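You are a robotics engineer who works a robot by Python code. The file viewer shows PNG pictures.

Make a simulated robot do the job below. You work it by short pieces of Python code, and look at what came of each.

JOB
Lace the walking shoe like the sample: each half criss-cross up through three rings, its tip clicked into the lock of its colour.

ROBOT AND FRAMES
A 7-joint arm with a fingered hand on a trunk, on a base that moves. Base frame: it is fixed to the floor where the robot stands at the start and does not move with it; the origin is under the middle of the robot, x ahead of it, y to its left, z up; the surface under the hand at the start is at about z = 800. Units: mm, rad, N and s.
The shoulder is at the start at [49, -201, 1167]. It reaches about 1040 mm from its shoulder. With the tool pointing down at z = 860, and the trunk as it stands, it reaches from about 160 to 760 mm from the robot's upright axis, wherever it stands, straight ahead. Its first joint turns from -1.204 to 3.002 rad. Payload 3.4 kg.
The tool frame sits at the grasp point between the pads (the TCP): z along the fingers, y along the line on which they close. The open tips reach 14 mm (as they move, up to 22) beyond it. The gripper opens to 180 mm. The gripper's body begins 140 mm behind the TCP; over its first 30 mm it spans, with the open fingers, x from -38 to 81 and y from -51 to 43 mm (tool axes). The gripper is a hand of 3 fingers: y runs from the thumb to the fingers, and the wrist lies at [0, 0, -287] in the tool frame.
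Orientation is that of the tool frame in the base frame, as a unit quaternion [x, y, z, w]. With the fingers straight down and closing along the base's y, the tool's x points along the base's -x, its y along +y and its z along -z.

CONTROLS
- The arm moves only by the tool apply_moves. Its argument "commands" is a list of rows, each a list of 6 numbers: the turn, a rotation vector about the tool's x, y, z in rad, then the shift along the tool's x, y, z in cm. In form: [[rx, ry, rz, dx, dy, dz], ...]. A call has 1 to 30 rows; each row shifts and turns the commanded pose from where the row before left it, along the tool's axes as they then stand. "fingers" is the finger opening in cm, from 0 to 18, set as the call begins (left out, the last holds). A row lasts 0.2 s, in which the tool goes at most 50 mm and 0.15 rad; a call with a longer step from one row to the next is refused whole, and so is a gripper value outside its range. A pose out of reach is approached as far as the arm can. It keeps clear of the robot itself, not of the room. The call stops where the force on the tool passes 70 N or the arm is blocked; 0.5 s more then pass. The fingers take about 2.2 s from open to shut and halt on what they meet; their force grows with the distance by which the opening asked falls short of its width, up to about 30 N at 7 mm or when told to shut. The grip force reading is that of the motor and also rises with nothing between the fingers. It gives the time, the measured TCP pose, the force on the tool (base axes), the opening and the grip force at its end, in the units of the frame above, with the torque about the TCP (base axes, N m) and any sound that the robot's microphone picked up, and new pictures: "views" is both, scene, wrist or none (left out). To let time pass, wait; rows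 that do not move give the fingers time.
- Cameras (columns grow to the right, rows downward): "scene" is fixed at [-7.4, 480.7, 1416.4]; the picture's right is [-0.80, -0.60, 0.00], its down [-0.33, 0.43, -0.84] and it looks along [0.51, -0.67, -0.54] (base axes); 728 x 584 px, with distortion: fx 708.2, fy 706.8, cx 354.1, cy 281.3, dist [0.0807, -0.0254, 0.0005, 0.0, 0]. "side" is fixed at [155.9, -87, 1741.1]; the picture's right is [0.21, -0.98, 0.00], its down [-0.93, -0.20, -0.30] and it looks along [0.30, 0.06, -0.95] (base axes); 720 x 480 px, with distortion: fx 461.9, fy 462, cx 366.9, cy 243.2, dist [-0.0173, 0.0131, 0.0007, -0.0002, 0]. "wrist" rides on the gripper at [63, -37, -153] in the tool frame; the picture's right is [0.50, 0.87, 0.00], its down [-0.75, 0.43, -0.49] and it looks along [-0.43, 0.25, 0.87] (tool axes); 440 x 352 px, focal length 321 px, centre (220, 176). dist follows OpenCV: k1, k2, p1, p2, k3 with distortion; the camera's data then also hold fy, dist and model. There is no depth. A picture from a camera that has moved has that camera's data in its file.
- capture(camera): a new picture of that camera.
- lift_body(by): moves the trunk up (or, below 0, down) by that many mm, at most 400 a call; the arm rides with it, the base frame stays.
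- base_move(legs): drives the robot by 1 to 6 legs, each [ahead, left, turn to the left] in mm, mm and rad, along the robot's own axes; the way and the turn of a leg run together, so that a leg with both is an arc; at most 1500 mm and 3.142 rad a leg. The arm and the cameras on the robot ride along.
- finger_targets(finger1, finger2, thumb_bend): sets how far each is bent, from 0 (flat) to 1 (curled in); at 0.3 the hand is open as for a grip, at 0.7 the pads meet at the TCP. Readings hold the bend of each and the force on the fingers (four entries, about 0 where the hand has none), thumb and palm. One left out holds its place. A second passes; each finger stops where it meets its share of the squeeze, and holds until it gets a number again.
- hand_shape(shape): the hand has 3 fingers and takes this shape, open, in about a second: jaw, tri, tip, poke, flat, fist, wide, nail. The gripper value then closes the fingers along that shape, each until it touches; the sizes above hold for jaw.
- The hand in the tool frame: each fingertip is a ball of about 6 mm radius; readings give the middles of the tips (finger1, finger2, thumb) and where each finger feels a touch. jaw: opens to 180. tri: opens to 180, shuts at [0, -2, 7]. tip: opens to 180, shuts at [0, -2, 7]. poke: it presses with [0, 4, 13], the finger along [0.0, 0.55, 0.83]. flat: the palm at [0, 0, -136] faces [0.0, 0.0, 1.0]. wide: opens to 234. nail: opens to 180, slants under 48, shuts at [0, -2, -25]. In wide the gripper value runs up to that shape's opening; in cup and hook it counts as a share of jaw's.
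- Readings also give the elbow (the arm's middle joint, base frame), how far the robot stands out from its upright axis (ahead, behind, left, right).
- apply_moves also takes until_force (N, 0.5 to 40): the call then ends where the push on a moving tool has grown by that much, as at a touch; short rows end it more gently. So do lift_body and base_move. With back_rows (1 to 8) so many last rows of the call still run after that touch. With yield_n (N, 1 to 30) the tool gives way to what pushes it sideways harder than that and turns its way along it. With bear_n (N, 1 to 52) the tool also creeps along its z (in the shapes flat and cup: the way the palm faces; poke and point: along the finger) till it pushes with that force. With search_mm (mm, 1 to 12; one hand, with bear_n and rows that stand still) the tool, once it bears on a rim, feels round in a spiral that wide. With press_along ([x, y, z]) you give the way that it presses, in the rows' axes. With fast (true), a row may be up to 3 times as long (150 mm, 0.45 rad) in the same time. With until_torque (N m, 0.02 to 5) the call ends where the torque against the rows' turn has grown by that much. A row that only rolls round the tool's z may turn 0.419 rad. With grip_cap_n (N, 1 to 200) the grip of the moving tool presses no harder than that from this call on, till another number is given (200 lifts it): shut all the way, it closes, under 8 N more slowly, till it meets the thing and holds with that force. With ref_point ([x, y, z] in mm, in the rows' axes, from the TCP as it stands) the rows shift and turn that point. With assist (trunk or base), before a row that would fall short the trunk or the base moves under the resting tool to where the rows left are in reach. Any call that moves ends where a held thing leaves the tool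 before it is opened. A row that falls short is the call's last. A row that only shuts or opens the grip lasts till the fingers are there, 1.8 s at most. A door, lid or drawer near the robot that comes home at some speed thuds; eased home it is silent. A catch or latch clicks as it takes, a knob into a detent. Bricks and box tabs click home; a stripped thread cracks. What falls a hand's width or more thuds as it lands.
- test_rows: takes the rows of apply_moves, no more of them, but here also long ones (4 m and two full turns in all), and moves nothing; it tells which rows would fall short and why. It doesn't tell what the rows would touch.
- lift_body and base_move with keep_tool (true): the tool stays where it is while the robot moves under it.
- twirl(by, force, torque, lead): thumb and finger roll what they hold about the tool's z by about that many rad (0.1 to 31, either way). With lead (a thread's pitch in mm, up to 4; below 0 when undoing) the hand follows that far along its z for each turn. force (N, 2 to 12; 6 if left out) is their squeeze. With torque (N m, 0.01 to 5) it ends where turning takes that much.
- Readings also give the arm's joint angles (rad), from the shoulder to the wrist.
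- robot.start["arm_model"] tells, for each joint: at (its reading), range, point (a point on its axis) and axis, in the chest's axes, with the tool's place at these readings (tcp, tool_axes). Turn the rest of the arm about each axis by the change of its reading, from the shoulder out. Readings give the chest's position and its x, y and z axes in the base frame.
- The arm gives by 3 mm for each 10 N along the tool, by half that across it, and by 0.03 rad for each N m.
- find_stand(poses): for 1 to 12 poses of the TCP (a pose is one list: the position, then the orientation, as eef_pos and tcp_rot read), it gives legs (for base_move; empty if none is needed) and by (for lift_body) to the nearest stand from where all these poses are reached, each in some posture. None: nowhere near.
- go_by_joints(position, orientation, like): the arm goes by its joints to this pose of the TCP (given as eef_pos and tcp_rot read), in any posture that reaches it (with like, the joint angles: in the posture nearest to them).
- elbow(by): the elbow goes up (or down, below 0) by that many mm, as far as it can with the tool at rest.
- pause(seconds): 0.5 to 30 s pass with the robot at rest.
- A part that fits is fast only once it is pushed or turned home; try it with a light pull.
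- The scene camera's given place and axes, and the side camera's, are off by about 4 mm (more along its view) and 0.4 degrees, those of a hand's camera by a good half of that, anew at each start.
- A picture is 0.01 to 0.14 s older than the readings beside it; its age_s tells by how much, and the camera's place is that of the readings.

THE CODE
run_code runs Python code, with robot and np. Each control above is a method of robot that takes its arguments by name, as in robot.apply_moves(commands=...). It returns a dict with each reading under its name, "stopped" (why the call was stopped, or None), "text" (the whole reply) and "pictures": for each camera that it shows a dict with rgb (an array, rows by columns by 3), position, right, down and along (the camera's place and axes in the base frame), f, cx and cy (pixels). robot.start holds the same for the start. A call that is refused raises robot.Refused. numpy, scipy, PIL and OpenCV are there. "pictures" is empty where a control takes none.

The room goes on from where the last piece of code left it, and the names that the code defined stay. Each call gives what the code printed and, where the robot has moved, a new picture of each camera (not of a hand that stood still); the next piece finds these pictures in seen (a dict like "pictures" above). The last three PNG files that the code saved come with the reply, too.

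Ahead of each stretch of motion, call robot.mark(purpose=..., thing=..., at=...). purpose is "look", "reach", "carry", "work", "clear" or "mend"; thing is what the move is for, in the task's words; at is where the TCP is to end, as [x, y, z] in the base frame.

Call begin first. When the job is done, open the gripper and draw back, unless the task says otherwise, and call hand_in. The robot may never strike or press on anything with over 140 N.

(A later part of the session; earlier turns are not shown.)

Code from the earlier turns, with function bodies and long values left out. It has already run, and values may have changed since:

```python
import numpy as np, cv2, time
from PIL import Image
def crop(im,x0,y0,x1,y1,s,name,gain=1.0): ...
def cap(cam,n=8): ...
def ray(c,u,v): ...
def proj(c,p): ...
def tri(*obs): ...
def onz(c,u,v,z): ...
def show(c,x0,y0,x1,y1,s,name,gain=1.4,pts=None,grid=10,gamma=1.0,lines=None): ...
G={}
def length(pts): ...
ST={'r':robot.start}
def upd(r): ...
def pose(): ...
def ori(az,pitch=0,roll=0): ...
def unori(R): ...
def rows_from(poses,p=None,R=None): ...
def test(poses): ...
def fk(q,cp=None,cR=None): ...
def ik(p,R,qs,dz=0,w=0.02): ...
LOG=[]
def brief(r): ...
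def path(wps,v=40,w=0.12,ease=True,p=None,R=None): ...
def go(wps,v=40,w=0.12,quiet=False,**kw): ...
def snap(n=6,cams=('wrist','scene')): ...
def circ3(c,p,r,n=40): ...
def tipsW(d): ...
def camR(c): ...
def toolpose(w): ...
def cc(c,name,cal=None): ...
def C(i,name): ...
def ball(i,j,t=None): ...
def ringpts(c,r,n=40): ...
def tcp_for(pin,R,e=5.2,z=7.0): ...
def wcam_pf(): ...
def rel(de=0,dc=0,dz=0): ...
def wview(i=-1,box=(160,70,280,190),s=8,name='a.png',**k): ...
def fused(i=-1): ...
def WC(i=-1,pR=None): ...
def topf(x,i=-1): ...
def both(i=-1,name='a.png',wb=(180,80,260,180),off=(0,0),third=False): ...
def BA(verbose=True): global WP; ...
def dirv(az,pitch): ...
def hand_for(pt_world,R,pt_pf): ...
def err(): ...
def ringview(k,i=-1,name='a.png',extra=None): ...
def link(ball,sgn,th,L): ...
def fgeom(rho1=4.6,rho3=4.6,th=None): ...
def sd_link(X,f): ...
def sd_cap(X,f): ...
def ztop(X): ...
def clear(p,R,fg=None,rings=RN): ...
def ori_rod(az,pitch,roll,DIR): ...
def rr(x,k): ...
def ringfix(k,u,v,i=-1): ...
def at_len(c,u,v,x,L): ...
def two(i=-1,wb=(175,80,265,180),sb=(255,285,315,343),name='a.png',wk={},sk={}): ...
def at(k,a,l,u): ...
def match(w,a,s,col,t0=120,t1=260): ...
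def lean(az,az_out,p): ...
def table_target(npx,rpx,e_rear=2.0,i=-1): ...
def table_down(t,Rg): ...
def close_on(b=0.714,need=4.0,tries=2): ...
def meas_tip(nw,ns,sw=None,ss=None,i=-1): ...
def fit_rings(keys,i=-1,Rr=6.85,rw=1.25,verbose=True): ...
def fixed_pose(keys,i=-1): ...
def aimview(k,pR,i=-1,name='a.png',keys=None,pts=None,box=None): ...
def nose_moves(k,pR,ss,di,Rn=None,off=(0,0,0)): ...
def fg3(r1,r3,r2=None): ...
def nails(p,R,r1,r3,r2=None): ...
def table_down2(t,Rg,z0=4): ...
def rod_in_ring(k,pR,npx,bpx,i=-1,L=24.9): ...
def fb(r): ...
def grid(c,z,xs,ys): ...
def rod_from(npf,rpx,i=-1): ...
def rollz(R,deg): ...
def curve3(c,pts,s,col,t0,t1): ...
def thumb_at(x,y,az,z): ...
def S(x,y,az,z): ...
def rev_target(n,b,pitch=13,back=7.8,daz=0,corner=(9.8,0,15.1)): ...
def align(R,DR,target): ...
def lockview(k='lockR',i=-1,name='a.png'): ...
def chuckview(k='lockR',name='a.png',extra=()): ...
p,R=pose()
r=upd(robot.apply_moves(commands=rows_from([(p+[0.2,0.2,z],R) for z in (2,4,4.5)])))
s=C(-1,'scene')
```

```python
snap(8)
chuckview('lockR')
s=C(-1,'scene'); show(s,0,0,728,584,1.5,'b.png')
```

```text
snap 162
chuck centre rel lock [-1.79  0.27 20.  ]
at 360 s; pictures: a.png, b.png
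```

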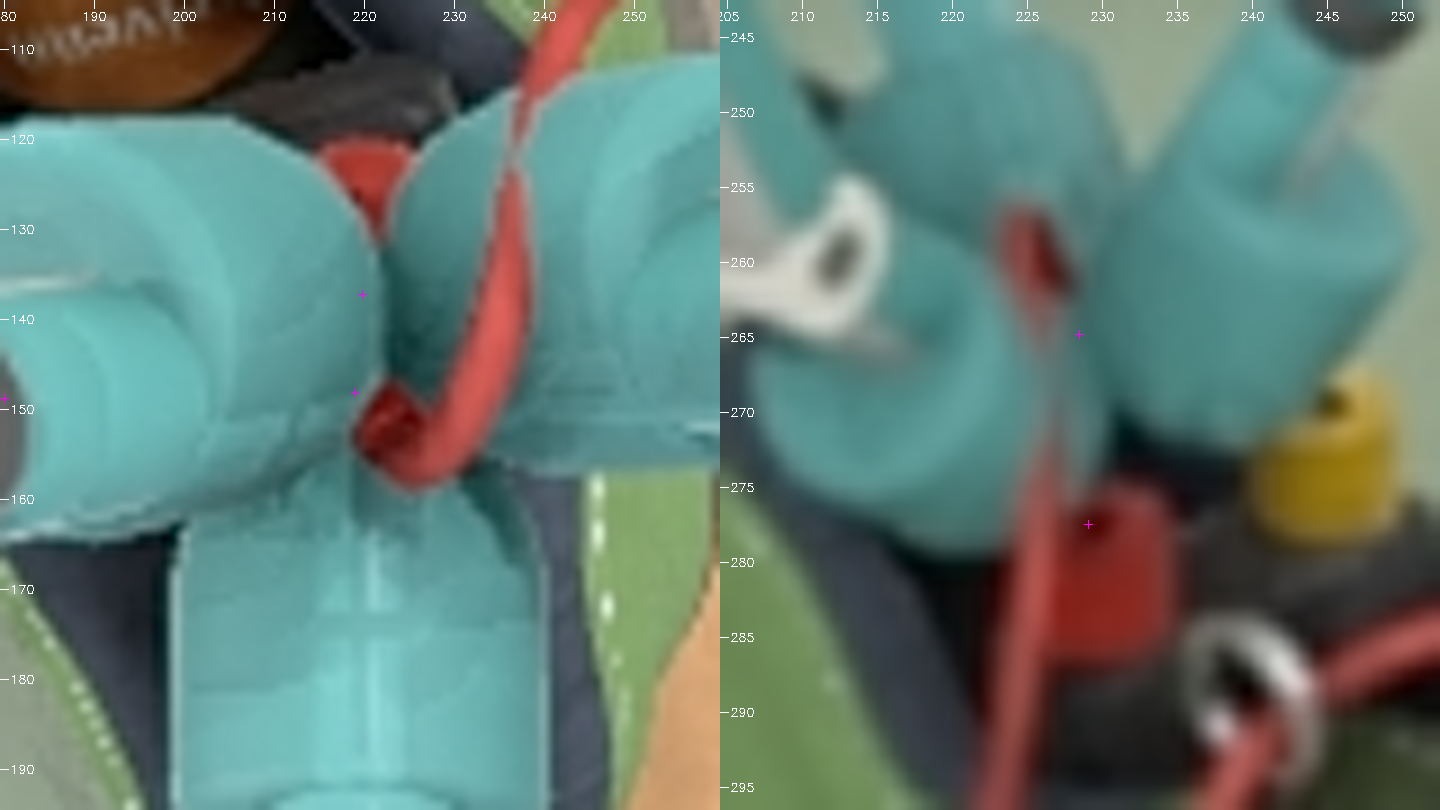

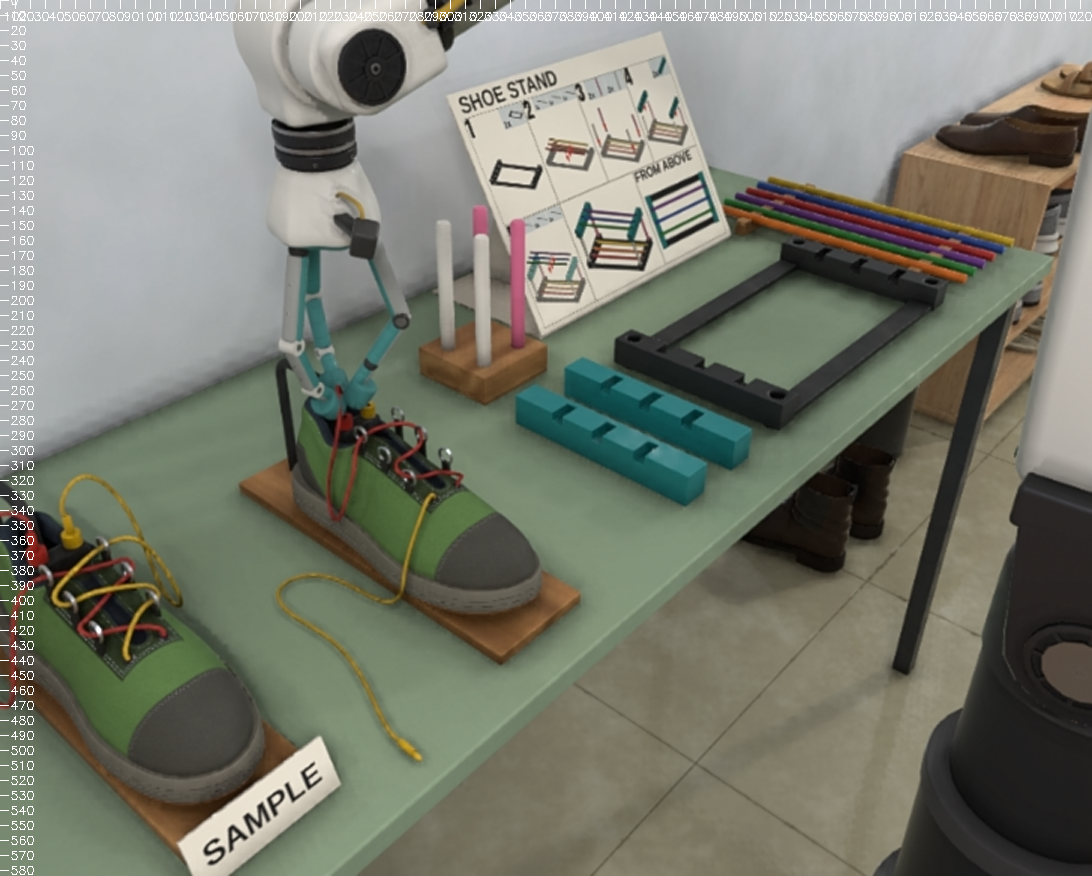

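```python
w=WC(-1);s=C(-1,'scene')
x=tri([(w,222.5,151.5),(s,225.5,259.0)]) if False else None
print(ST['r']['text'])
print([ (i,LOG[i]['r']['force'],np.round(LOG[i]['pose'][0],1)) for i in range(155,163)])
```

```text
clock: 360.1
eef_pos: [583.5, -32.4, 951.6]
tcp_rot: [0.439, 0.899, -0.001, -0.002]
force: [0.0, -0.6, -0.1]
ft_torque: [-0.03, 0.01, 0.0]
grip_width: 0.2
gripper_force: 13.7
shape: fingers
bend: [0.69, 0.7, 0.71]
finger forces: [9.5, 8.4, 0.1, 0.0, 9.9, 0.0]
fingertips: [[7.0, 3.7, 7.2], [-5.9, 3.7, 5.7], [-0.1, -4.0, 5.6]]
touch: [[3.4, 2.4, 5.7], [-1.5, 1.7, 6.4], [0.8, -0.8, 5.6]]
joint angles: [1.604, 0.386, -1.943, 1.665, 1.562, -1.211, 0.613]
elbow: [388.1, -318.0, 1370.1]
joints allow a turn about the tool's z of: [2.618, -3.491]
trunk travel left (down, up): [-473.0, 70.0]
robot x, y, heading: [-0.8, -0.8, -0.0]
stands out: [645.0, 256.0, 239.0, 399.0]
chest position: [5.9, -3.0, 1366.9]
chest axes: [[1.0, 0.0, -0.006], [0.0, 1.0, 0.0028], [0.006, -0.0028, 1.0]]
[(155, [0.3, -1.5, -0.3], array([584.2, -32.6, 947.8])), (156, [0.0, -0.7, 6.1], array([581.8, -31.5, 944.2])), (157, [-0.3, -0.6, 6.6], array([583.2, -31.3, 937.9])), (158, [-1.2, 0.7, -0.1], array([584.1, -33.2, 939. ])), (159, [-0.4, -1.2, 0.3], array([584.9, -32.6, 943. ])), (160, [-0.2, -0.2, 0.7], array([583.6, -32.4, 948.2])), (161, [0.0, -0.6, -0.1], array([583.5, -32.4, 951.6])), (162, [0.0, -0.6, -0.1], array([583.5, -32.4, 951.6]))]
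at 360 s; pictures: none, as the robot has not moved
```

```python
ims=[]
for i in (155,156,157,158,159,160,162):
    s=C(i,'scene');w=WC(i)
    a=show(s,212,248,240,290,8,None,1.8,gamma=.85,grid=5,pts=proj(s,np.array([G['lockR'],G['lockR']+[0,0,16]])))
    b=show(w,208,135,236,170,8,None,2.2,gamma=.8,grid=5)
    ims.append(np.vstack([a,b]))
    print(i,LOG[i]['r']['finger forces'],LOG[i]['r']['fingertips'],LOG[i]['r']['touch'])
Image.fromarray(np.hstack(ims)).save('a.png')
w=WC(-1);s=C(-1,'scene')
x,e=tri((w,222.5,151.5),(s,225.3,259.0));print(x-G['lockR'],e)
```

```text
155 [8.4, 8.2, 0.0, 0.0, 9.9, 0.0] [[6.7, 4.7, 6.9], [-5.9, 3.6, 5.9], [0.0, -4.2, 5.8]] [[2.5, 2.6, 6.2], [-1.8, 2.8, 5.5], [0.0, 0.5, 7.1]]
156 [9.4, 9.7, 0.0, 0.0, 11.0, 0.1] [[7.0, 3.7, 7.2], [-5.0, 3.7, 6.1], [0.0, -4.2, 5.8]] [[2.2, 3.1, 6.0], [-1.5, 3.4, 5.8], [0.3, -1.3, 7.5]]
157 [9.4, 9.2, 0.1, 0.0, 11.6, 0.1] [[7.0, 3.7, 7.2], [-5.0, 3.7, 6.1], [0.0, -5.1, 6.5]] [[3.3, 3.1, 6.7], [-1.9, 1.8, 6.1], [0.8, -0.7, 7.3]]
158 [9.6, 8.3, 0.1, 0.1, 10.3, 0.0] [[7.0, 3.7, 7.2], [-5.0, 3.7, 6.1], [0.0, -5.1, 6.5]] [[3.3, 2.8, 5.6], [-2.3, 2.0, 6.0], [1.0, -1.2, 7.0]]
159 [8.7, 8.0, 0.0, 0.0, 9.9, 0.0] [[7.0, 3.7, 7.2], [-5.9, 3.7, 5.7], [0.0, -5.1, 6.5]] [[2.6, 3.2, 6.0], [-2.0, 2.5, 5.7], [1.2, -1.1, 7.0]]
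160 [9.7, 8.4, 0.0, 0.0, 10.0, 0.0] [[7.0, 3.7, 7.2], [-5.9, 3.7, 5.7], [-0.1, -4.0, 5.6]] [[2.8, 2.8, 5.8], [-2.5, 1.7, 6.3], [1.8, -0.7, 6.4]]
162 [9.5, 8.4, 0.1, 0.0, 9.9, 0.0] [[7.0, 3.7, 7.2], [-5.9, 3.7, 5.7], [-0.1, -4.0, 5.6]] [[3.4, 2.4, 5.7], [-1.5, 1.7, 6.4], [0.8, -0.8, 5.6]]
[-2.77  3.78 30.48] [1.2, 1.2]
at 360 s; pictures: a.png
```

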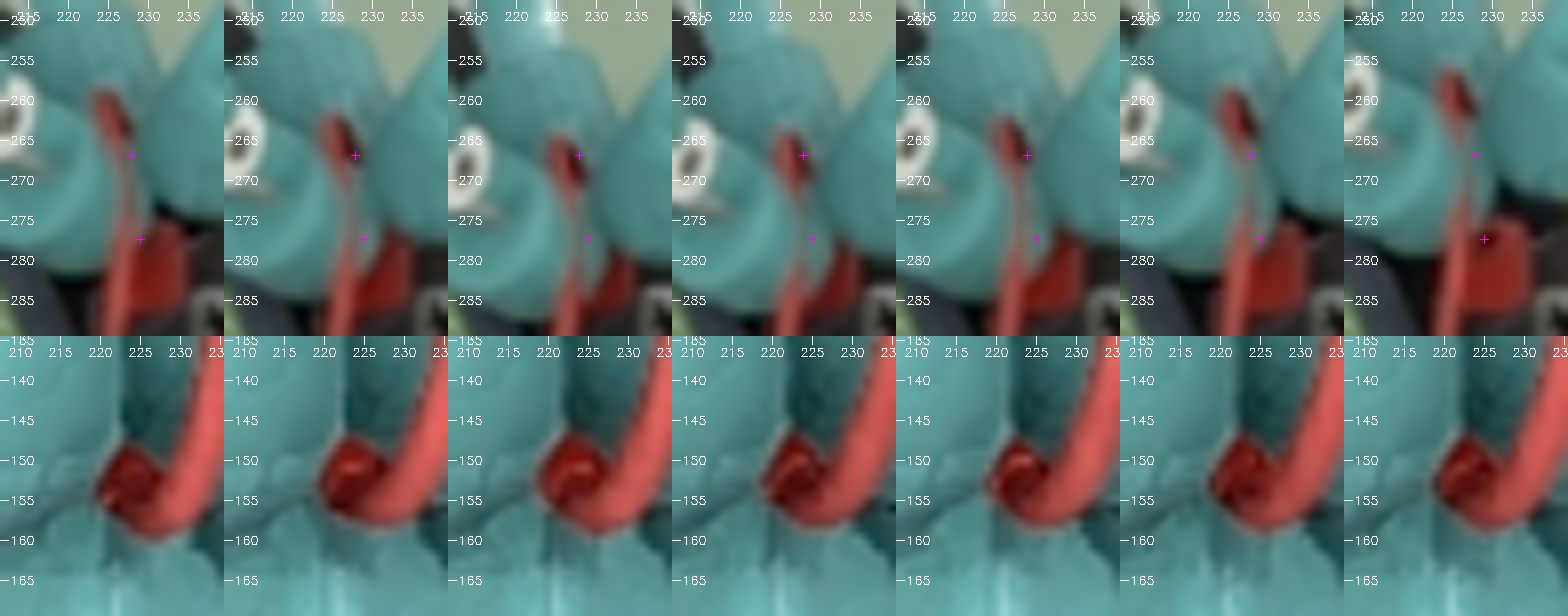

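```python
p,R=pose()
robot.mark(purpose='work',thing='red tip, press home into the red lock',at=[584,-33,936])
rows=rows_from([(p+[0.4,-0.5,-1.5*(i+1)],R) for i in range(7)])
r=upd(robot.apply_moves(commands=rows+[[0]*6]*2,until_force=11));brief(r)
snap(6);chuckview('lockR')
```

```text
t 362.5 stop None pos [584.2 -32.4 943.1] ori [157.95  -0.12   0.11] F [-1.3, 0.4, 3.8] w 0.2 bend [0.7, 0.7, 0.72] ff [7.2, 6.2, 0.0, 0.0, 6.5, 0.1]
   tips [[5.6, 4.9, 6.2], [-5.9, 3.7, 5.7], [-0.4, -4.6, 6.0]] q [ 1.59  0.38 -1.95  1.65  1.55 -1.2   0.61]
    mean force: [-0.27, -0.25, 4.73] | touch: [[2.8, 2.8, 6.0], [-1.5, 2.9, 6.2], [1.0, -1.2, 5.3]] | joints allow a turn about the tool's z of: [2.269, -3.491]
snap 163
chuck centre rel lock [-0.54 -0.78 11.76]
at 363 s; pictures: scene, wrist, side, a.png
```

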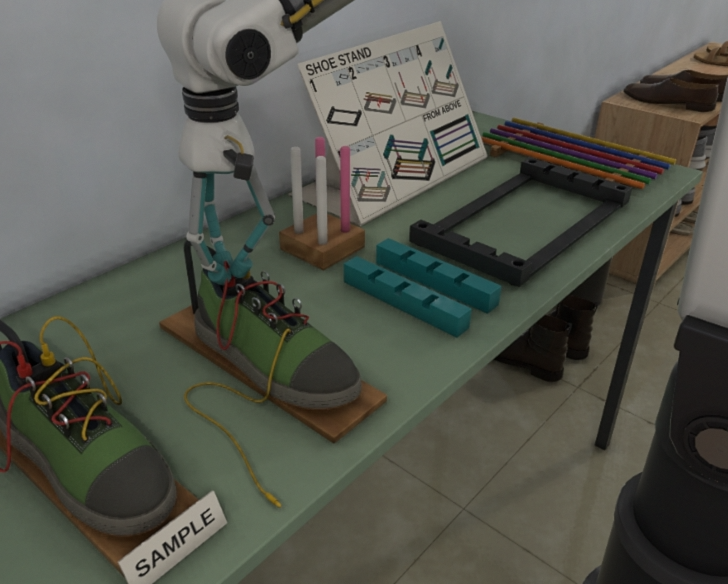

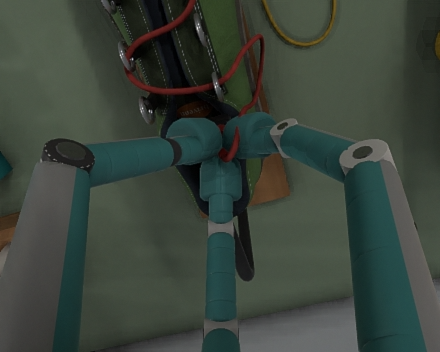

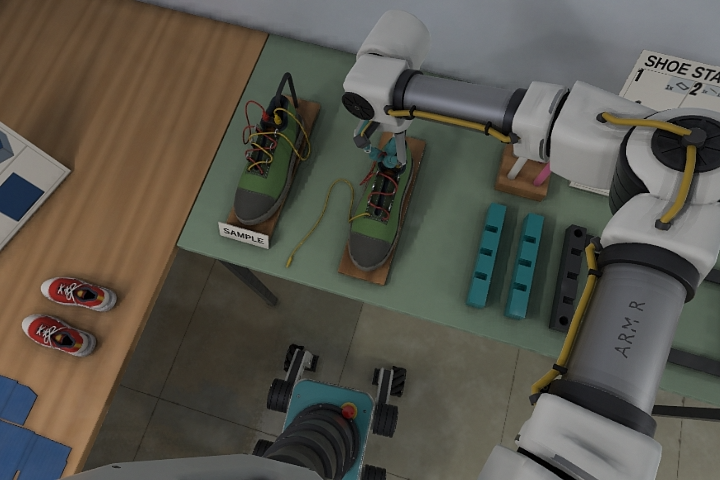

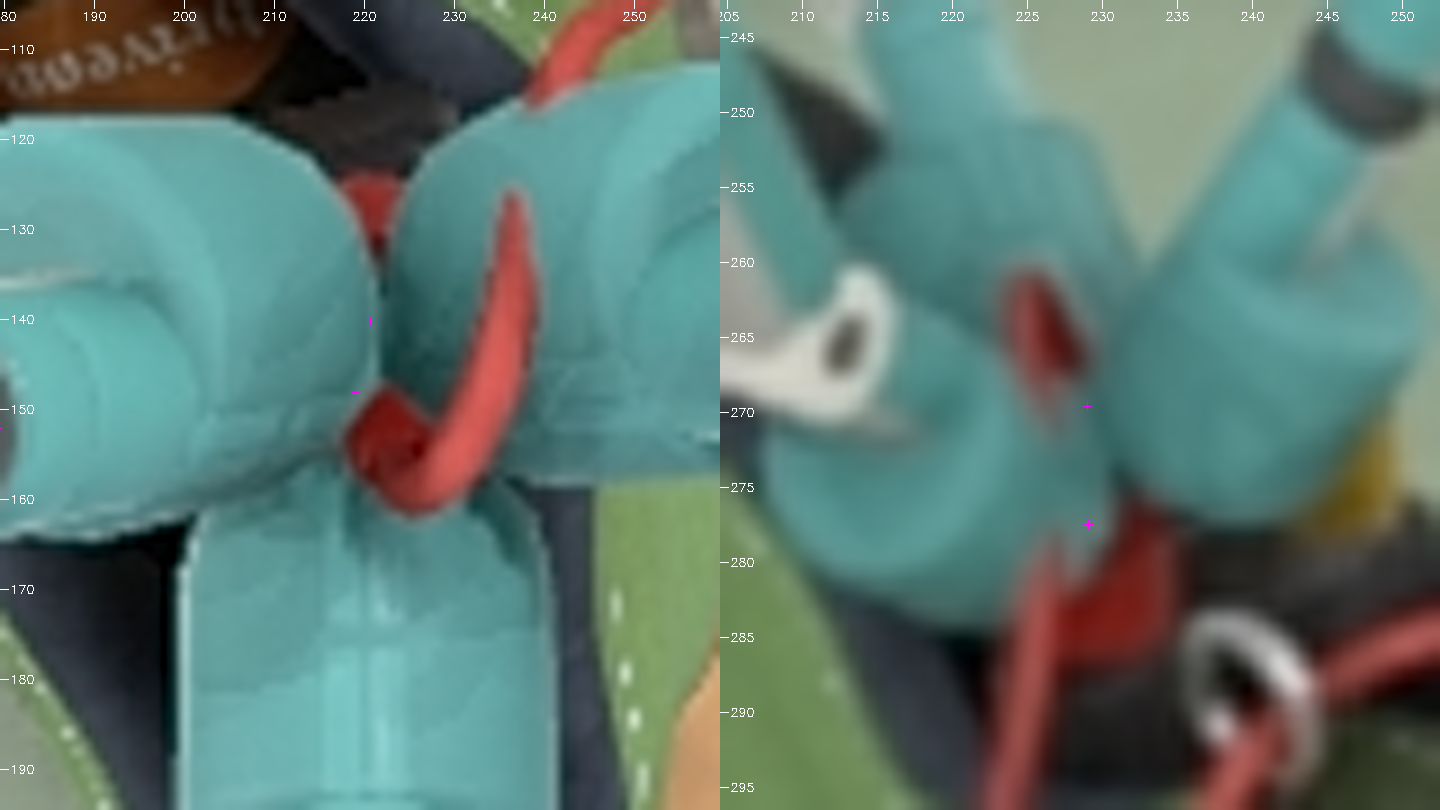

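```python
p,R=pose()
rows=rows_from([(p+[0,0,-1.25*(i+1)],R) for i in range(4)])
r=upd(robot.apply_moves(commands=rows+[[0]*6]*2,until_force=8));brief(r)
snap(6);chuckview('lockR')
```

```text
t 363.9 stop None pos [584.4 -33.5 939.7] ori [157.95  -0.11  -0.01] F [-0.3, -1.0, 5.4] w 0.2 bend [0.69, 0.7, 0.72] ff [9.2, 8.0, 0.0, 0.0, 8.7, 0.1]
   tips [[7.2, 4.5, 7.0], [-5.0, 3.9, 5.5], [0.4, -3.4, 5.6]] q [ 1.58  0.38 -1.95  1.65  1.54 -1.2   0.61]
    mean force: [0.0, -0.49, 5.4] | touch: [[4.3, 2.9, 6.0], [-2.4, 2.4, 6.0], [0.9, -0.5, 5.3]] | joints allow a turn about the tool's z of: [2.269, -3.491] | heard: snap
snap 164
chuck centre rel lock [-0.38 -1.5   9.15]
at 364 s; pictures: scene, wrist, side, a.png
```

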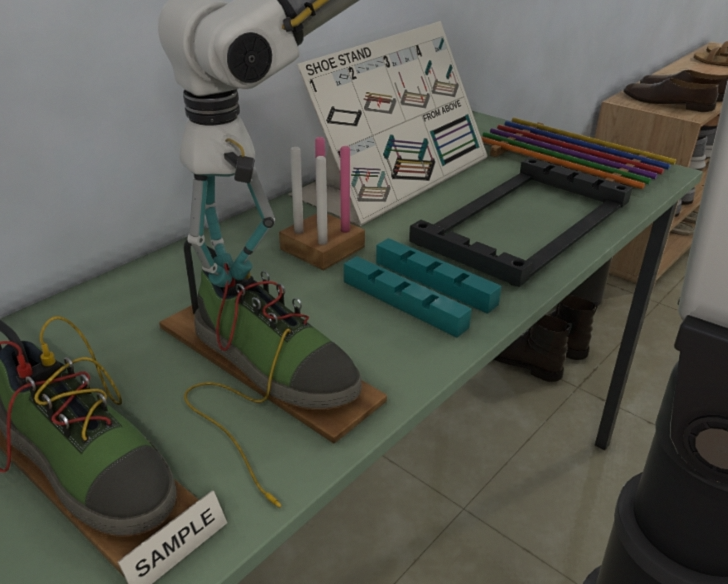

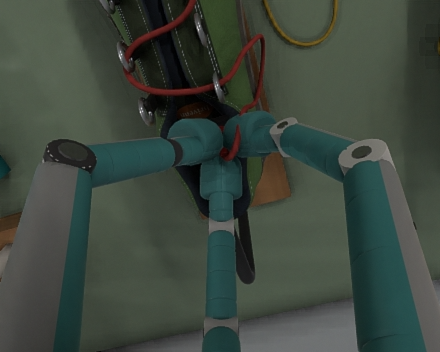

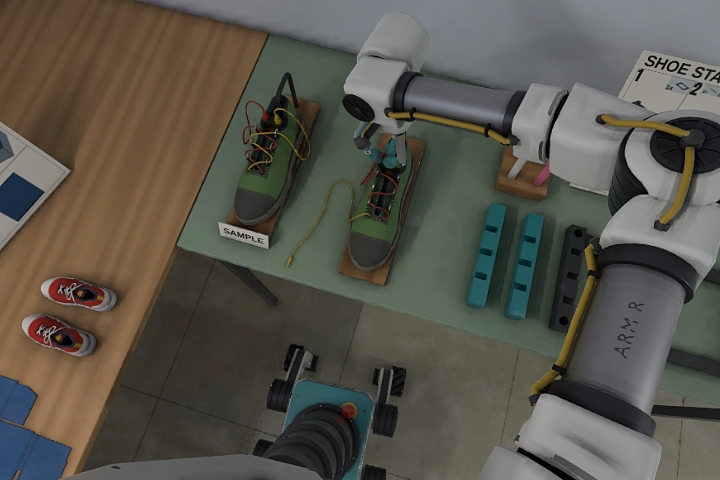

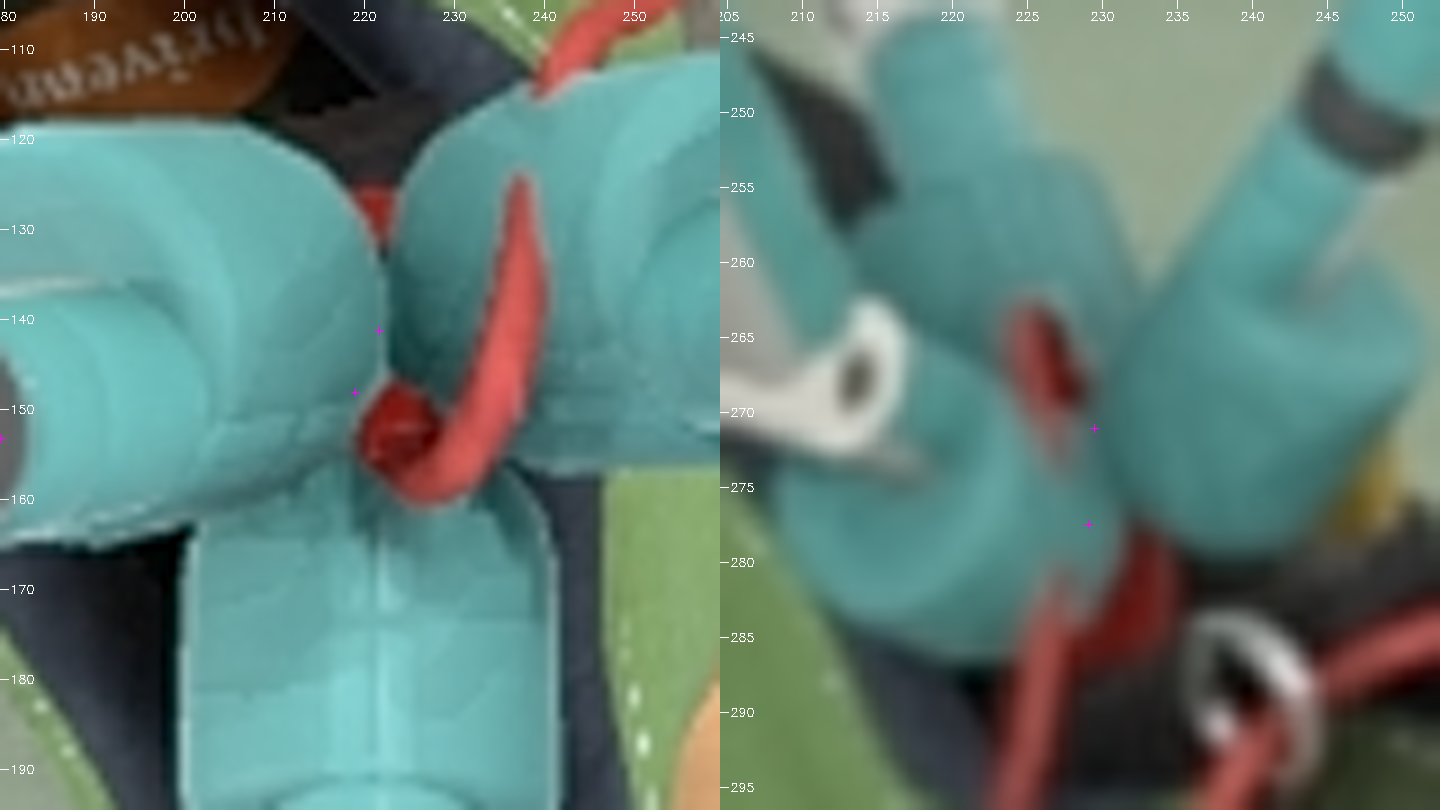

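```python
p,R=pose()
rows=rows_from([(p+[0,0,-1.25*(i+1)],R) for i in range(2)])
r=upd(robot.apply_moves(commands=rows+[[0]*6]*2,until_force=6));brief(r)
snap(6);chuckview('lockR')
```

```text
t 364.9 stop None pos [584.6 -33.4 937.1] ori [157.95   0.12  -0.11] F [0.0, -1.1, 6.6] w 0.2 bend [0.69, 0.7, 0.72] ff [9.1, 8.1, 0.1, 0.1, 9.3, 0.0]
   tips [[7.5, 4.3, 7.0], [-5.0, 3.9, 5.5], [0.4, -3.4, 5.6]] q [ 1.58  0.38 -1.95  1.65  1.54 -1.2   0.61]
    mean force: [-0.78, -0.66, 6.69] | touch: [[3.1, 2.5, 5.2], [-1.7, 3.2, 6.5], [1.3, -1.5, 6.5]] | joints allow a turn about the tool's z of: [2.269, -3.491]
snap 165
chuck centre rel lock [-0.31 -1.32  6.18]
at 365 s; pictures: scene, wrist, side, a.png
```

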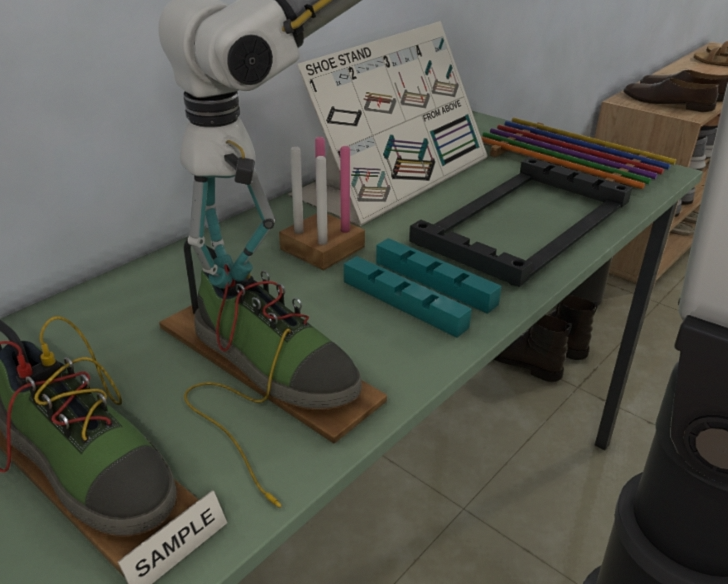

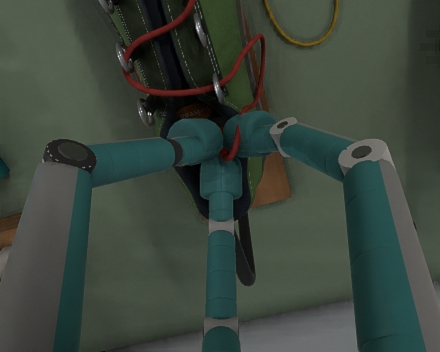

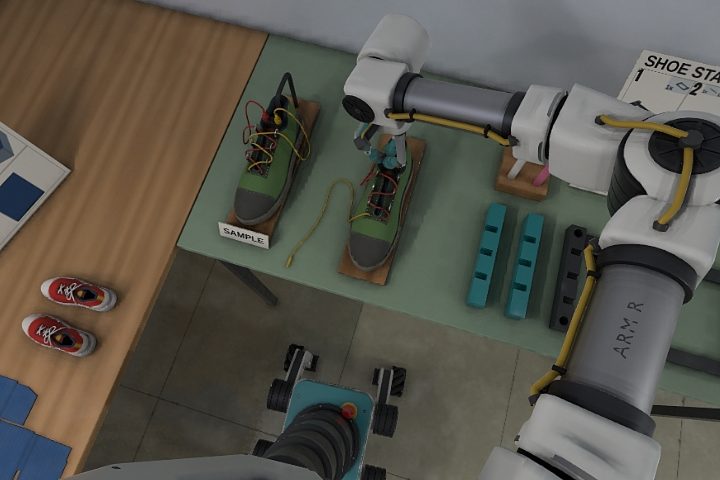

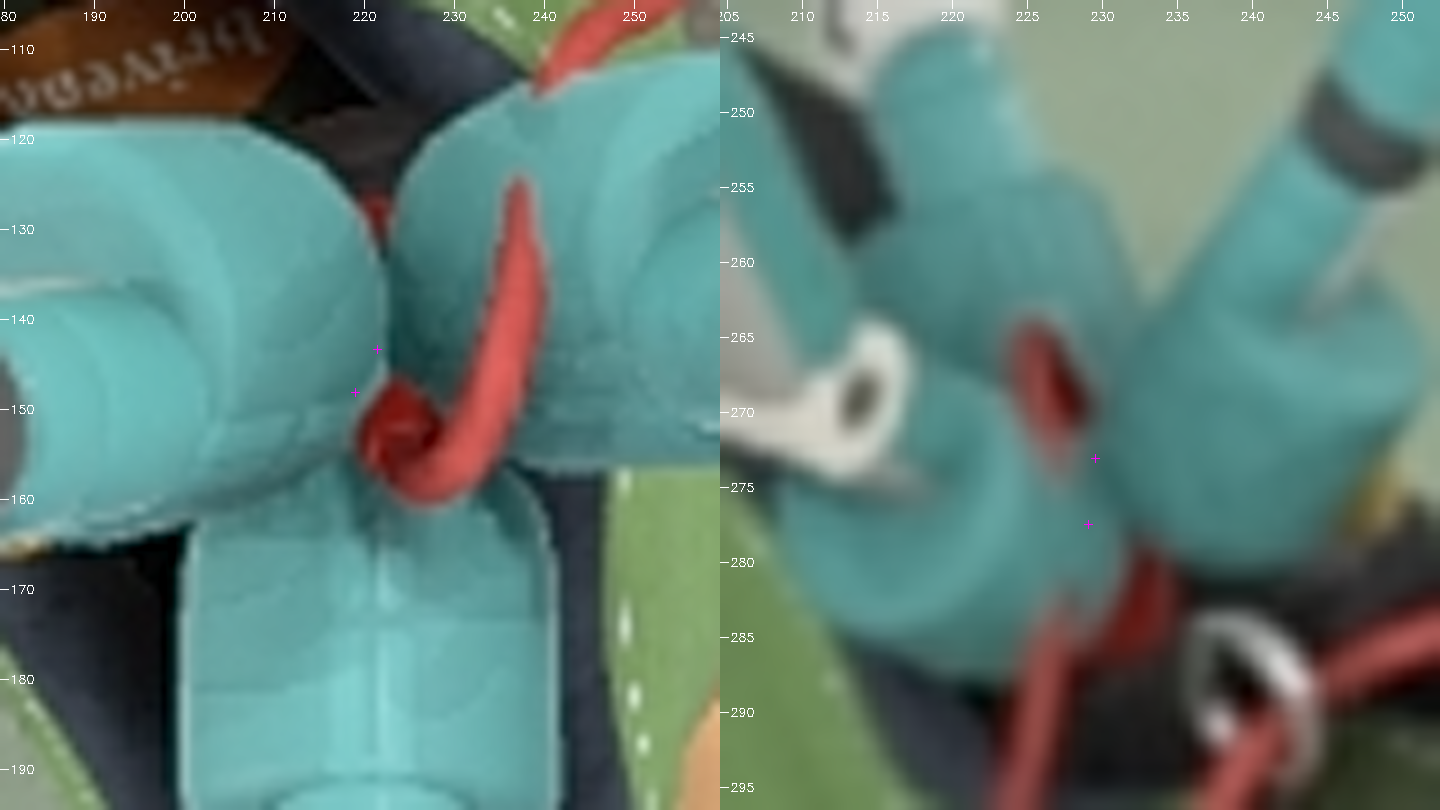

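```python
p,R=pose()
rows=rows_from([(p+[0,0,-1.0*(i+1)],R) for i in range(4)])
r=upd(robot.apply_moves(commands=rows+[[0]*6]*2,until_force=6));brief(r)
snap(6);chuckview('lockR')
```

```text
t 366.5 stop stopped in row 5: the force on the tool changed by as much as was asked; the commanded pose now lies on the row's line, as far along as the tool got pos [585.3 -32.9 938. ] ori [158.15   0.25  -0.33] F [-1.4, -0.6, 3.6] w 0.2 bend [0.7, 0.7, 0.7] ff [9.9, 9.3, 0.1, 0.1, 8.8, 0.1]
   tips [[7.2, 3.5, 7.3], [-4.9, 0.2, 6.5], [-0.4, -6.6, 7.9]] q [ 1.58  0.38 -1.95  1.65  1.54 -1.2   0.61]
    touch: [[3.8, 1.3, 7.2], [-1.2, 1.1, 8.1], [0.4, -1.9, 8.8]] | joints allow a turn about the tool's z of: [2.443, -3.491] | stopped in row 5: the force on the tool changed by as much as was asked; the commanded pose now lies on the row's line, as far along as the tool got
snap 166
chuck centre rel lock [ 0.77 -1.1   7.22]
at 367 s; pictures: scene, wrist, side, a.png
```

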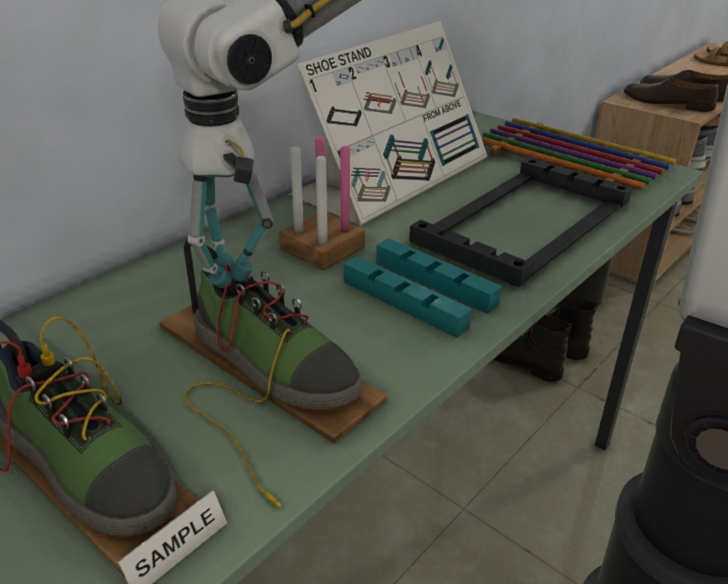

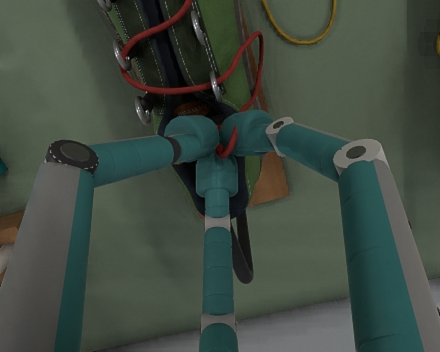

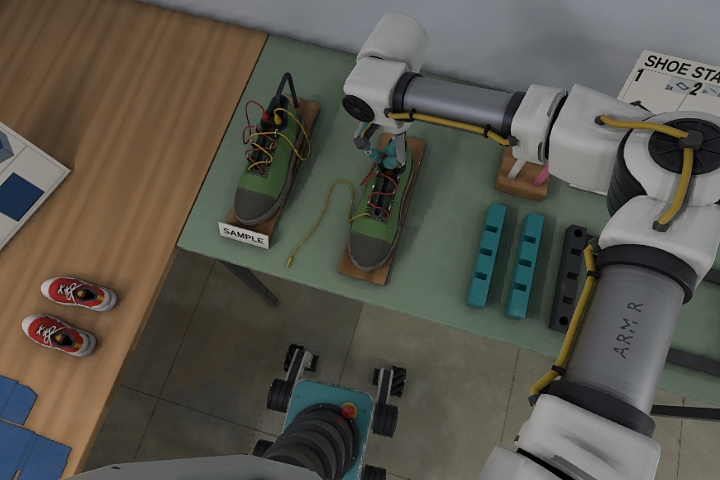

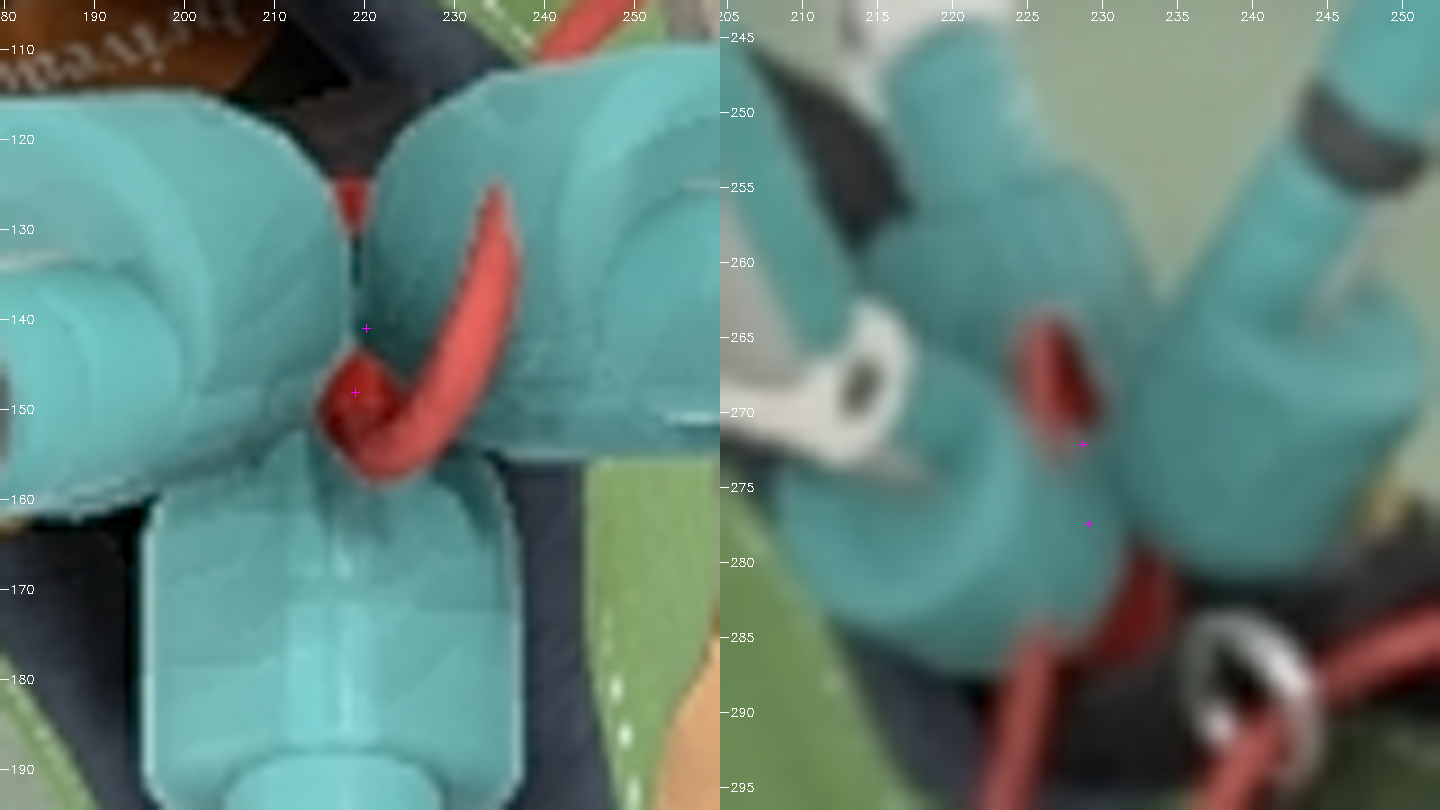

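```python
p,R=pose()
robot.mark(purpose='work',thing='red tip, check with a light pull',at=[585,-33,941])
rows=rows_from([(p+[0,0,0.75*(i+1)],R) for i in range(4)])
r=upd(robot.apply_moves(commands=rows+[[0]*6]*3));brief(r)
snap(6);chuckview('lockR')
```

```text
t 368.0 stop None pos [585.5 -31.8 940.4] ori [158.05   0.24  -0.1 ] F [-0.2, -1.4, -0.6] w 0.2 bend [0.7, 0.7, 0.7] ff [8.7, 7.9, 0.1, 0.0, 8.0, 0.0]
   tips [[5.8, 3.3, 6.7], [-5.8, 1.7, 7.7], [-0.4, -6.6, 7.9]] q [ 1.58  0.38 -1.95  1.66  1.54 -1.2   0.61]
    mean force: [-0.02, -0.64, -0.06] | touch: [[3.1, 1.6, 7.6], [-1.8, 0.2, 7.9], [1.3, -3.0, 7.9]] | joints allow a turn about the tool's z of: [2.443, -3.491]
snap 167
chuck centre rel lock [ 1.17 -0.48  8.91]
at 368 s; pictures: scene, wrist, side, a.png
```

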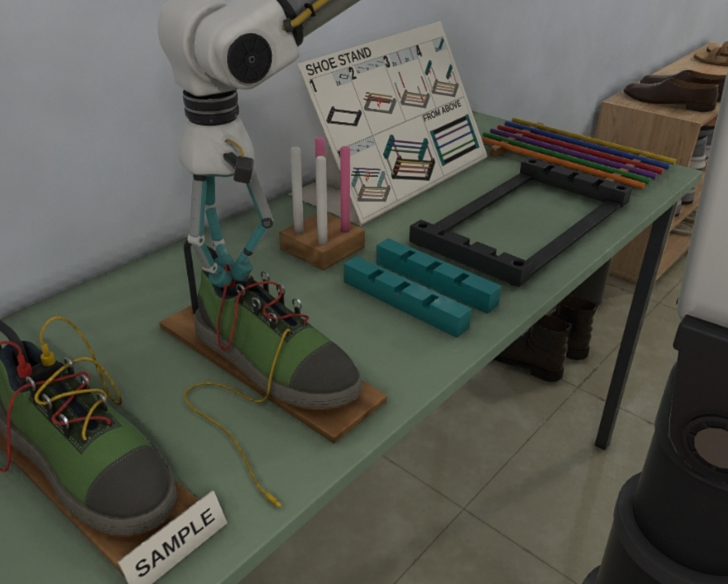

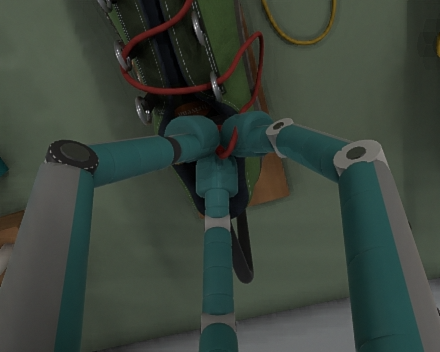

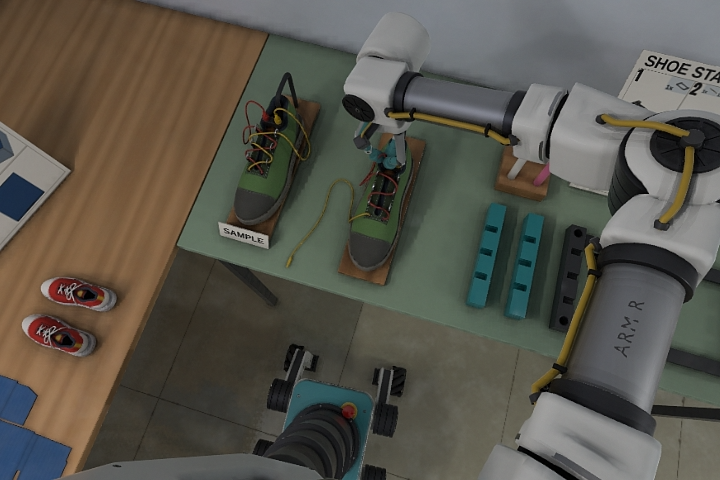

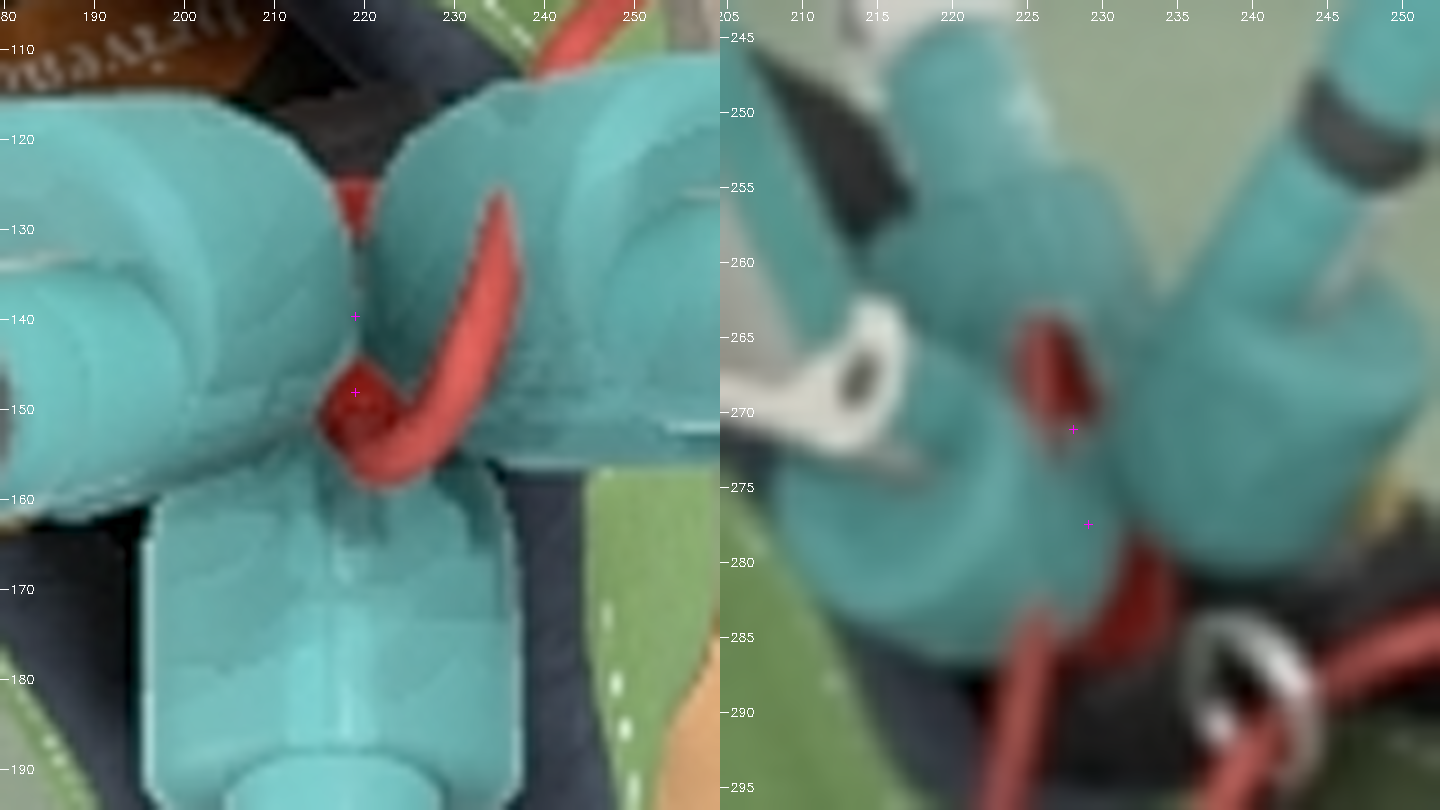

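```python
p,R=pose()
rows=rows_from([(p+[0,0,0.75*(i+1)],R) for i in range(3)])
r=upd(robot.apply_moves(commands=rows+[[0]*6]*3));brief(r)
snap(6);chuckview('lockR')
```

```text
t 369.3 stop None pos [584.9 -32.5 940.4] ori [158.05   0.13  -0.22] F [-1.4, -1.8, -3.3] w 0.2 bend [0.7, 0.7, 0.7] ff [8.1, 7.7, 0.0, 0.1, 7.7, 0.0]
   tips [[5.8, 4.4, 7.0], [-6.1, 1.2, 8.4], [-0.4, -6.6, 7.9]] q [ 1.58  0.38 -1.94  1.66  1.54 -1.2   0.62]
    mean force: [-0.62, -2.05, -3.33] | touch: [[3.5, 2.4, 7.1], [-2.3, 0.0, 6.9], [1.4, -2.5, 7.9]] | joints allow a turn about the tool's z of: [2.443, -3.491]
snap 168
chuck centre rel lock [0.62 0.07 8.73]
at 369 s; pictures: scene, wrist, side, a.png
```

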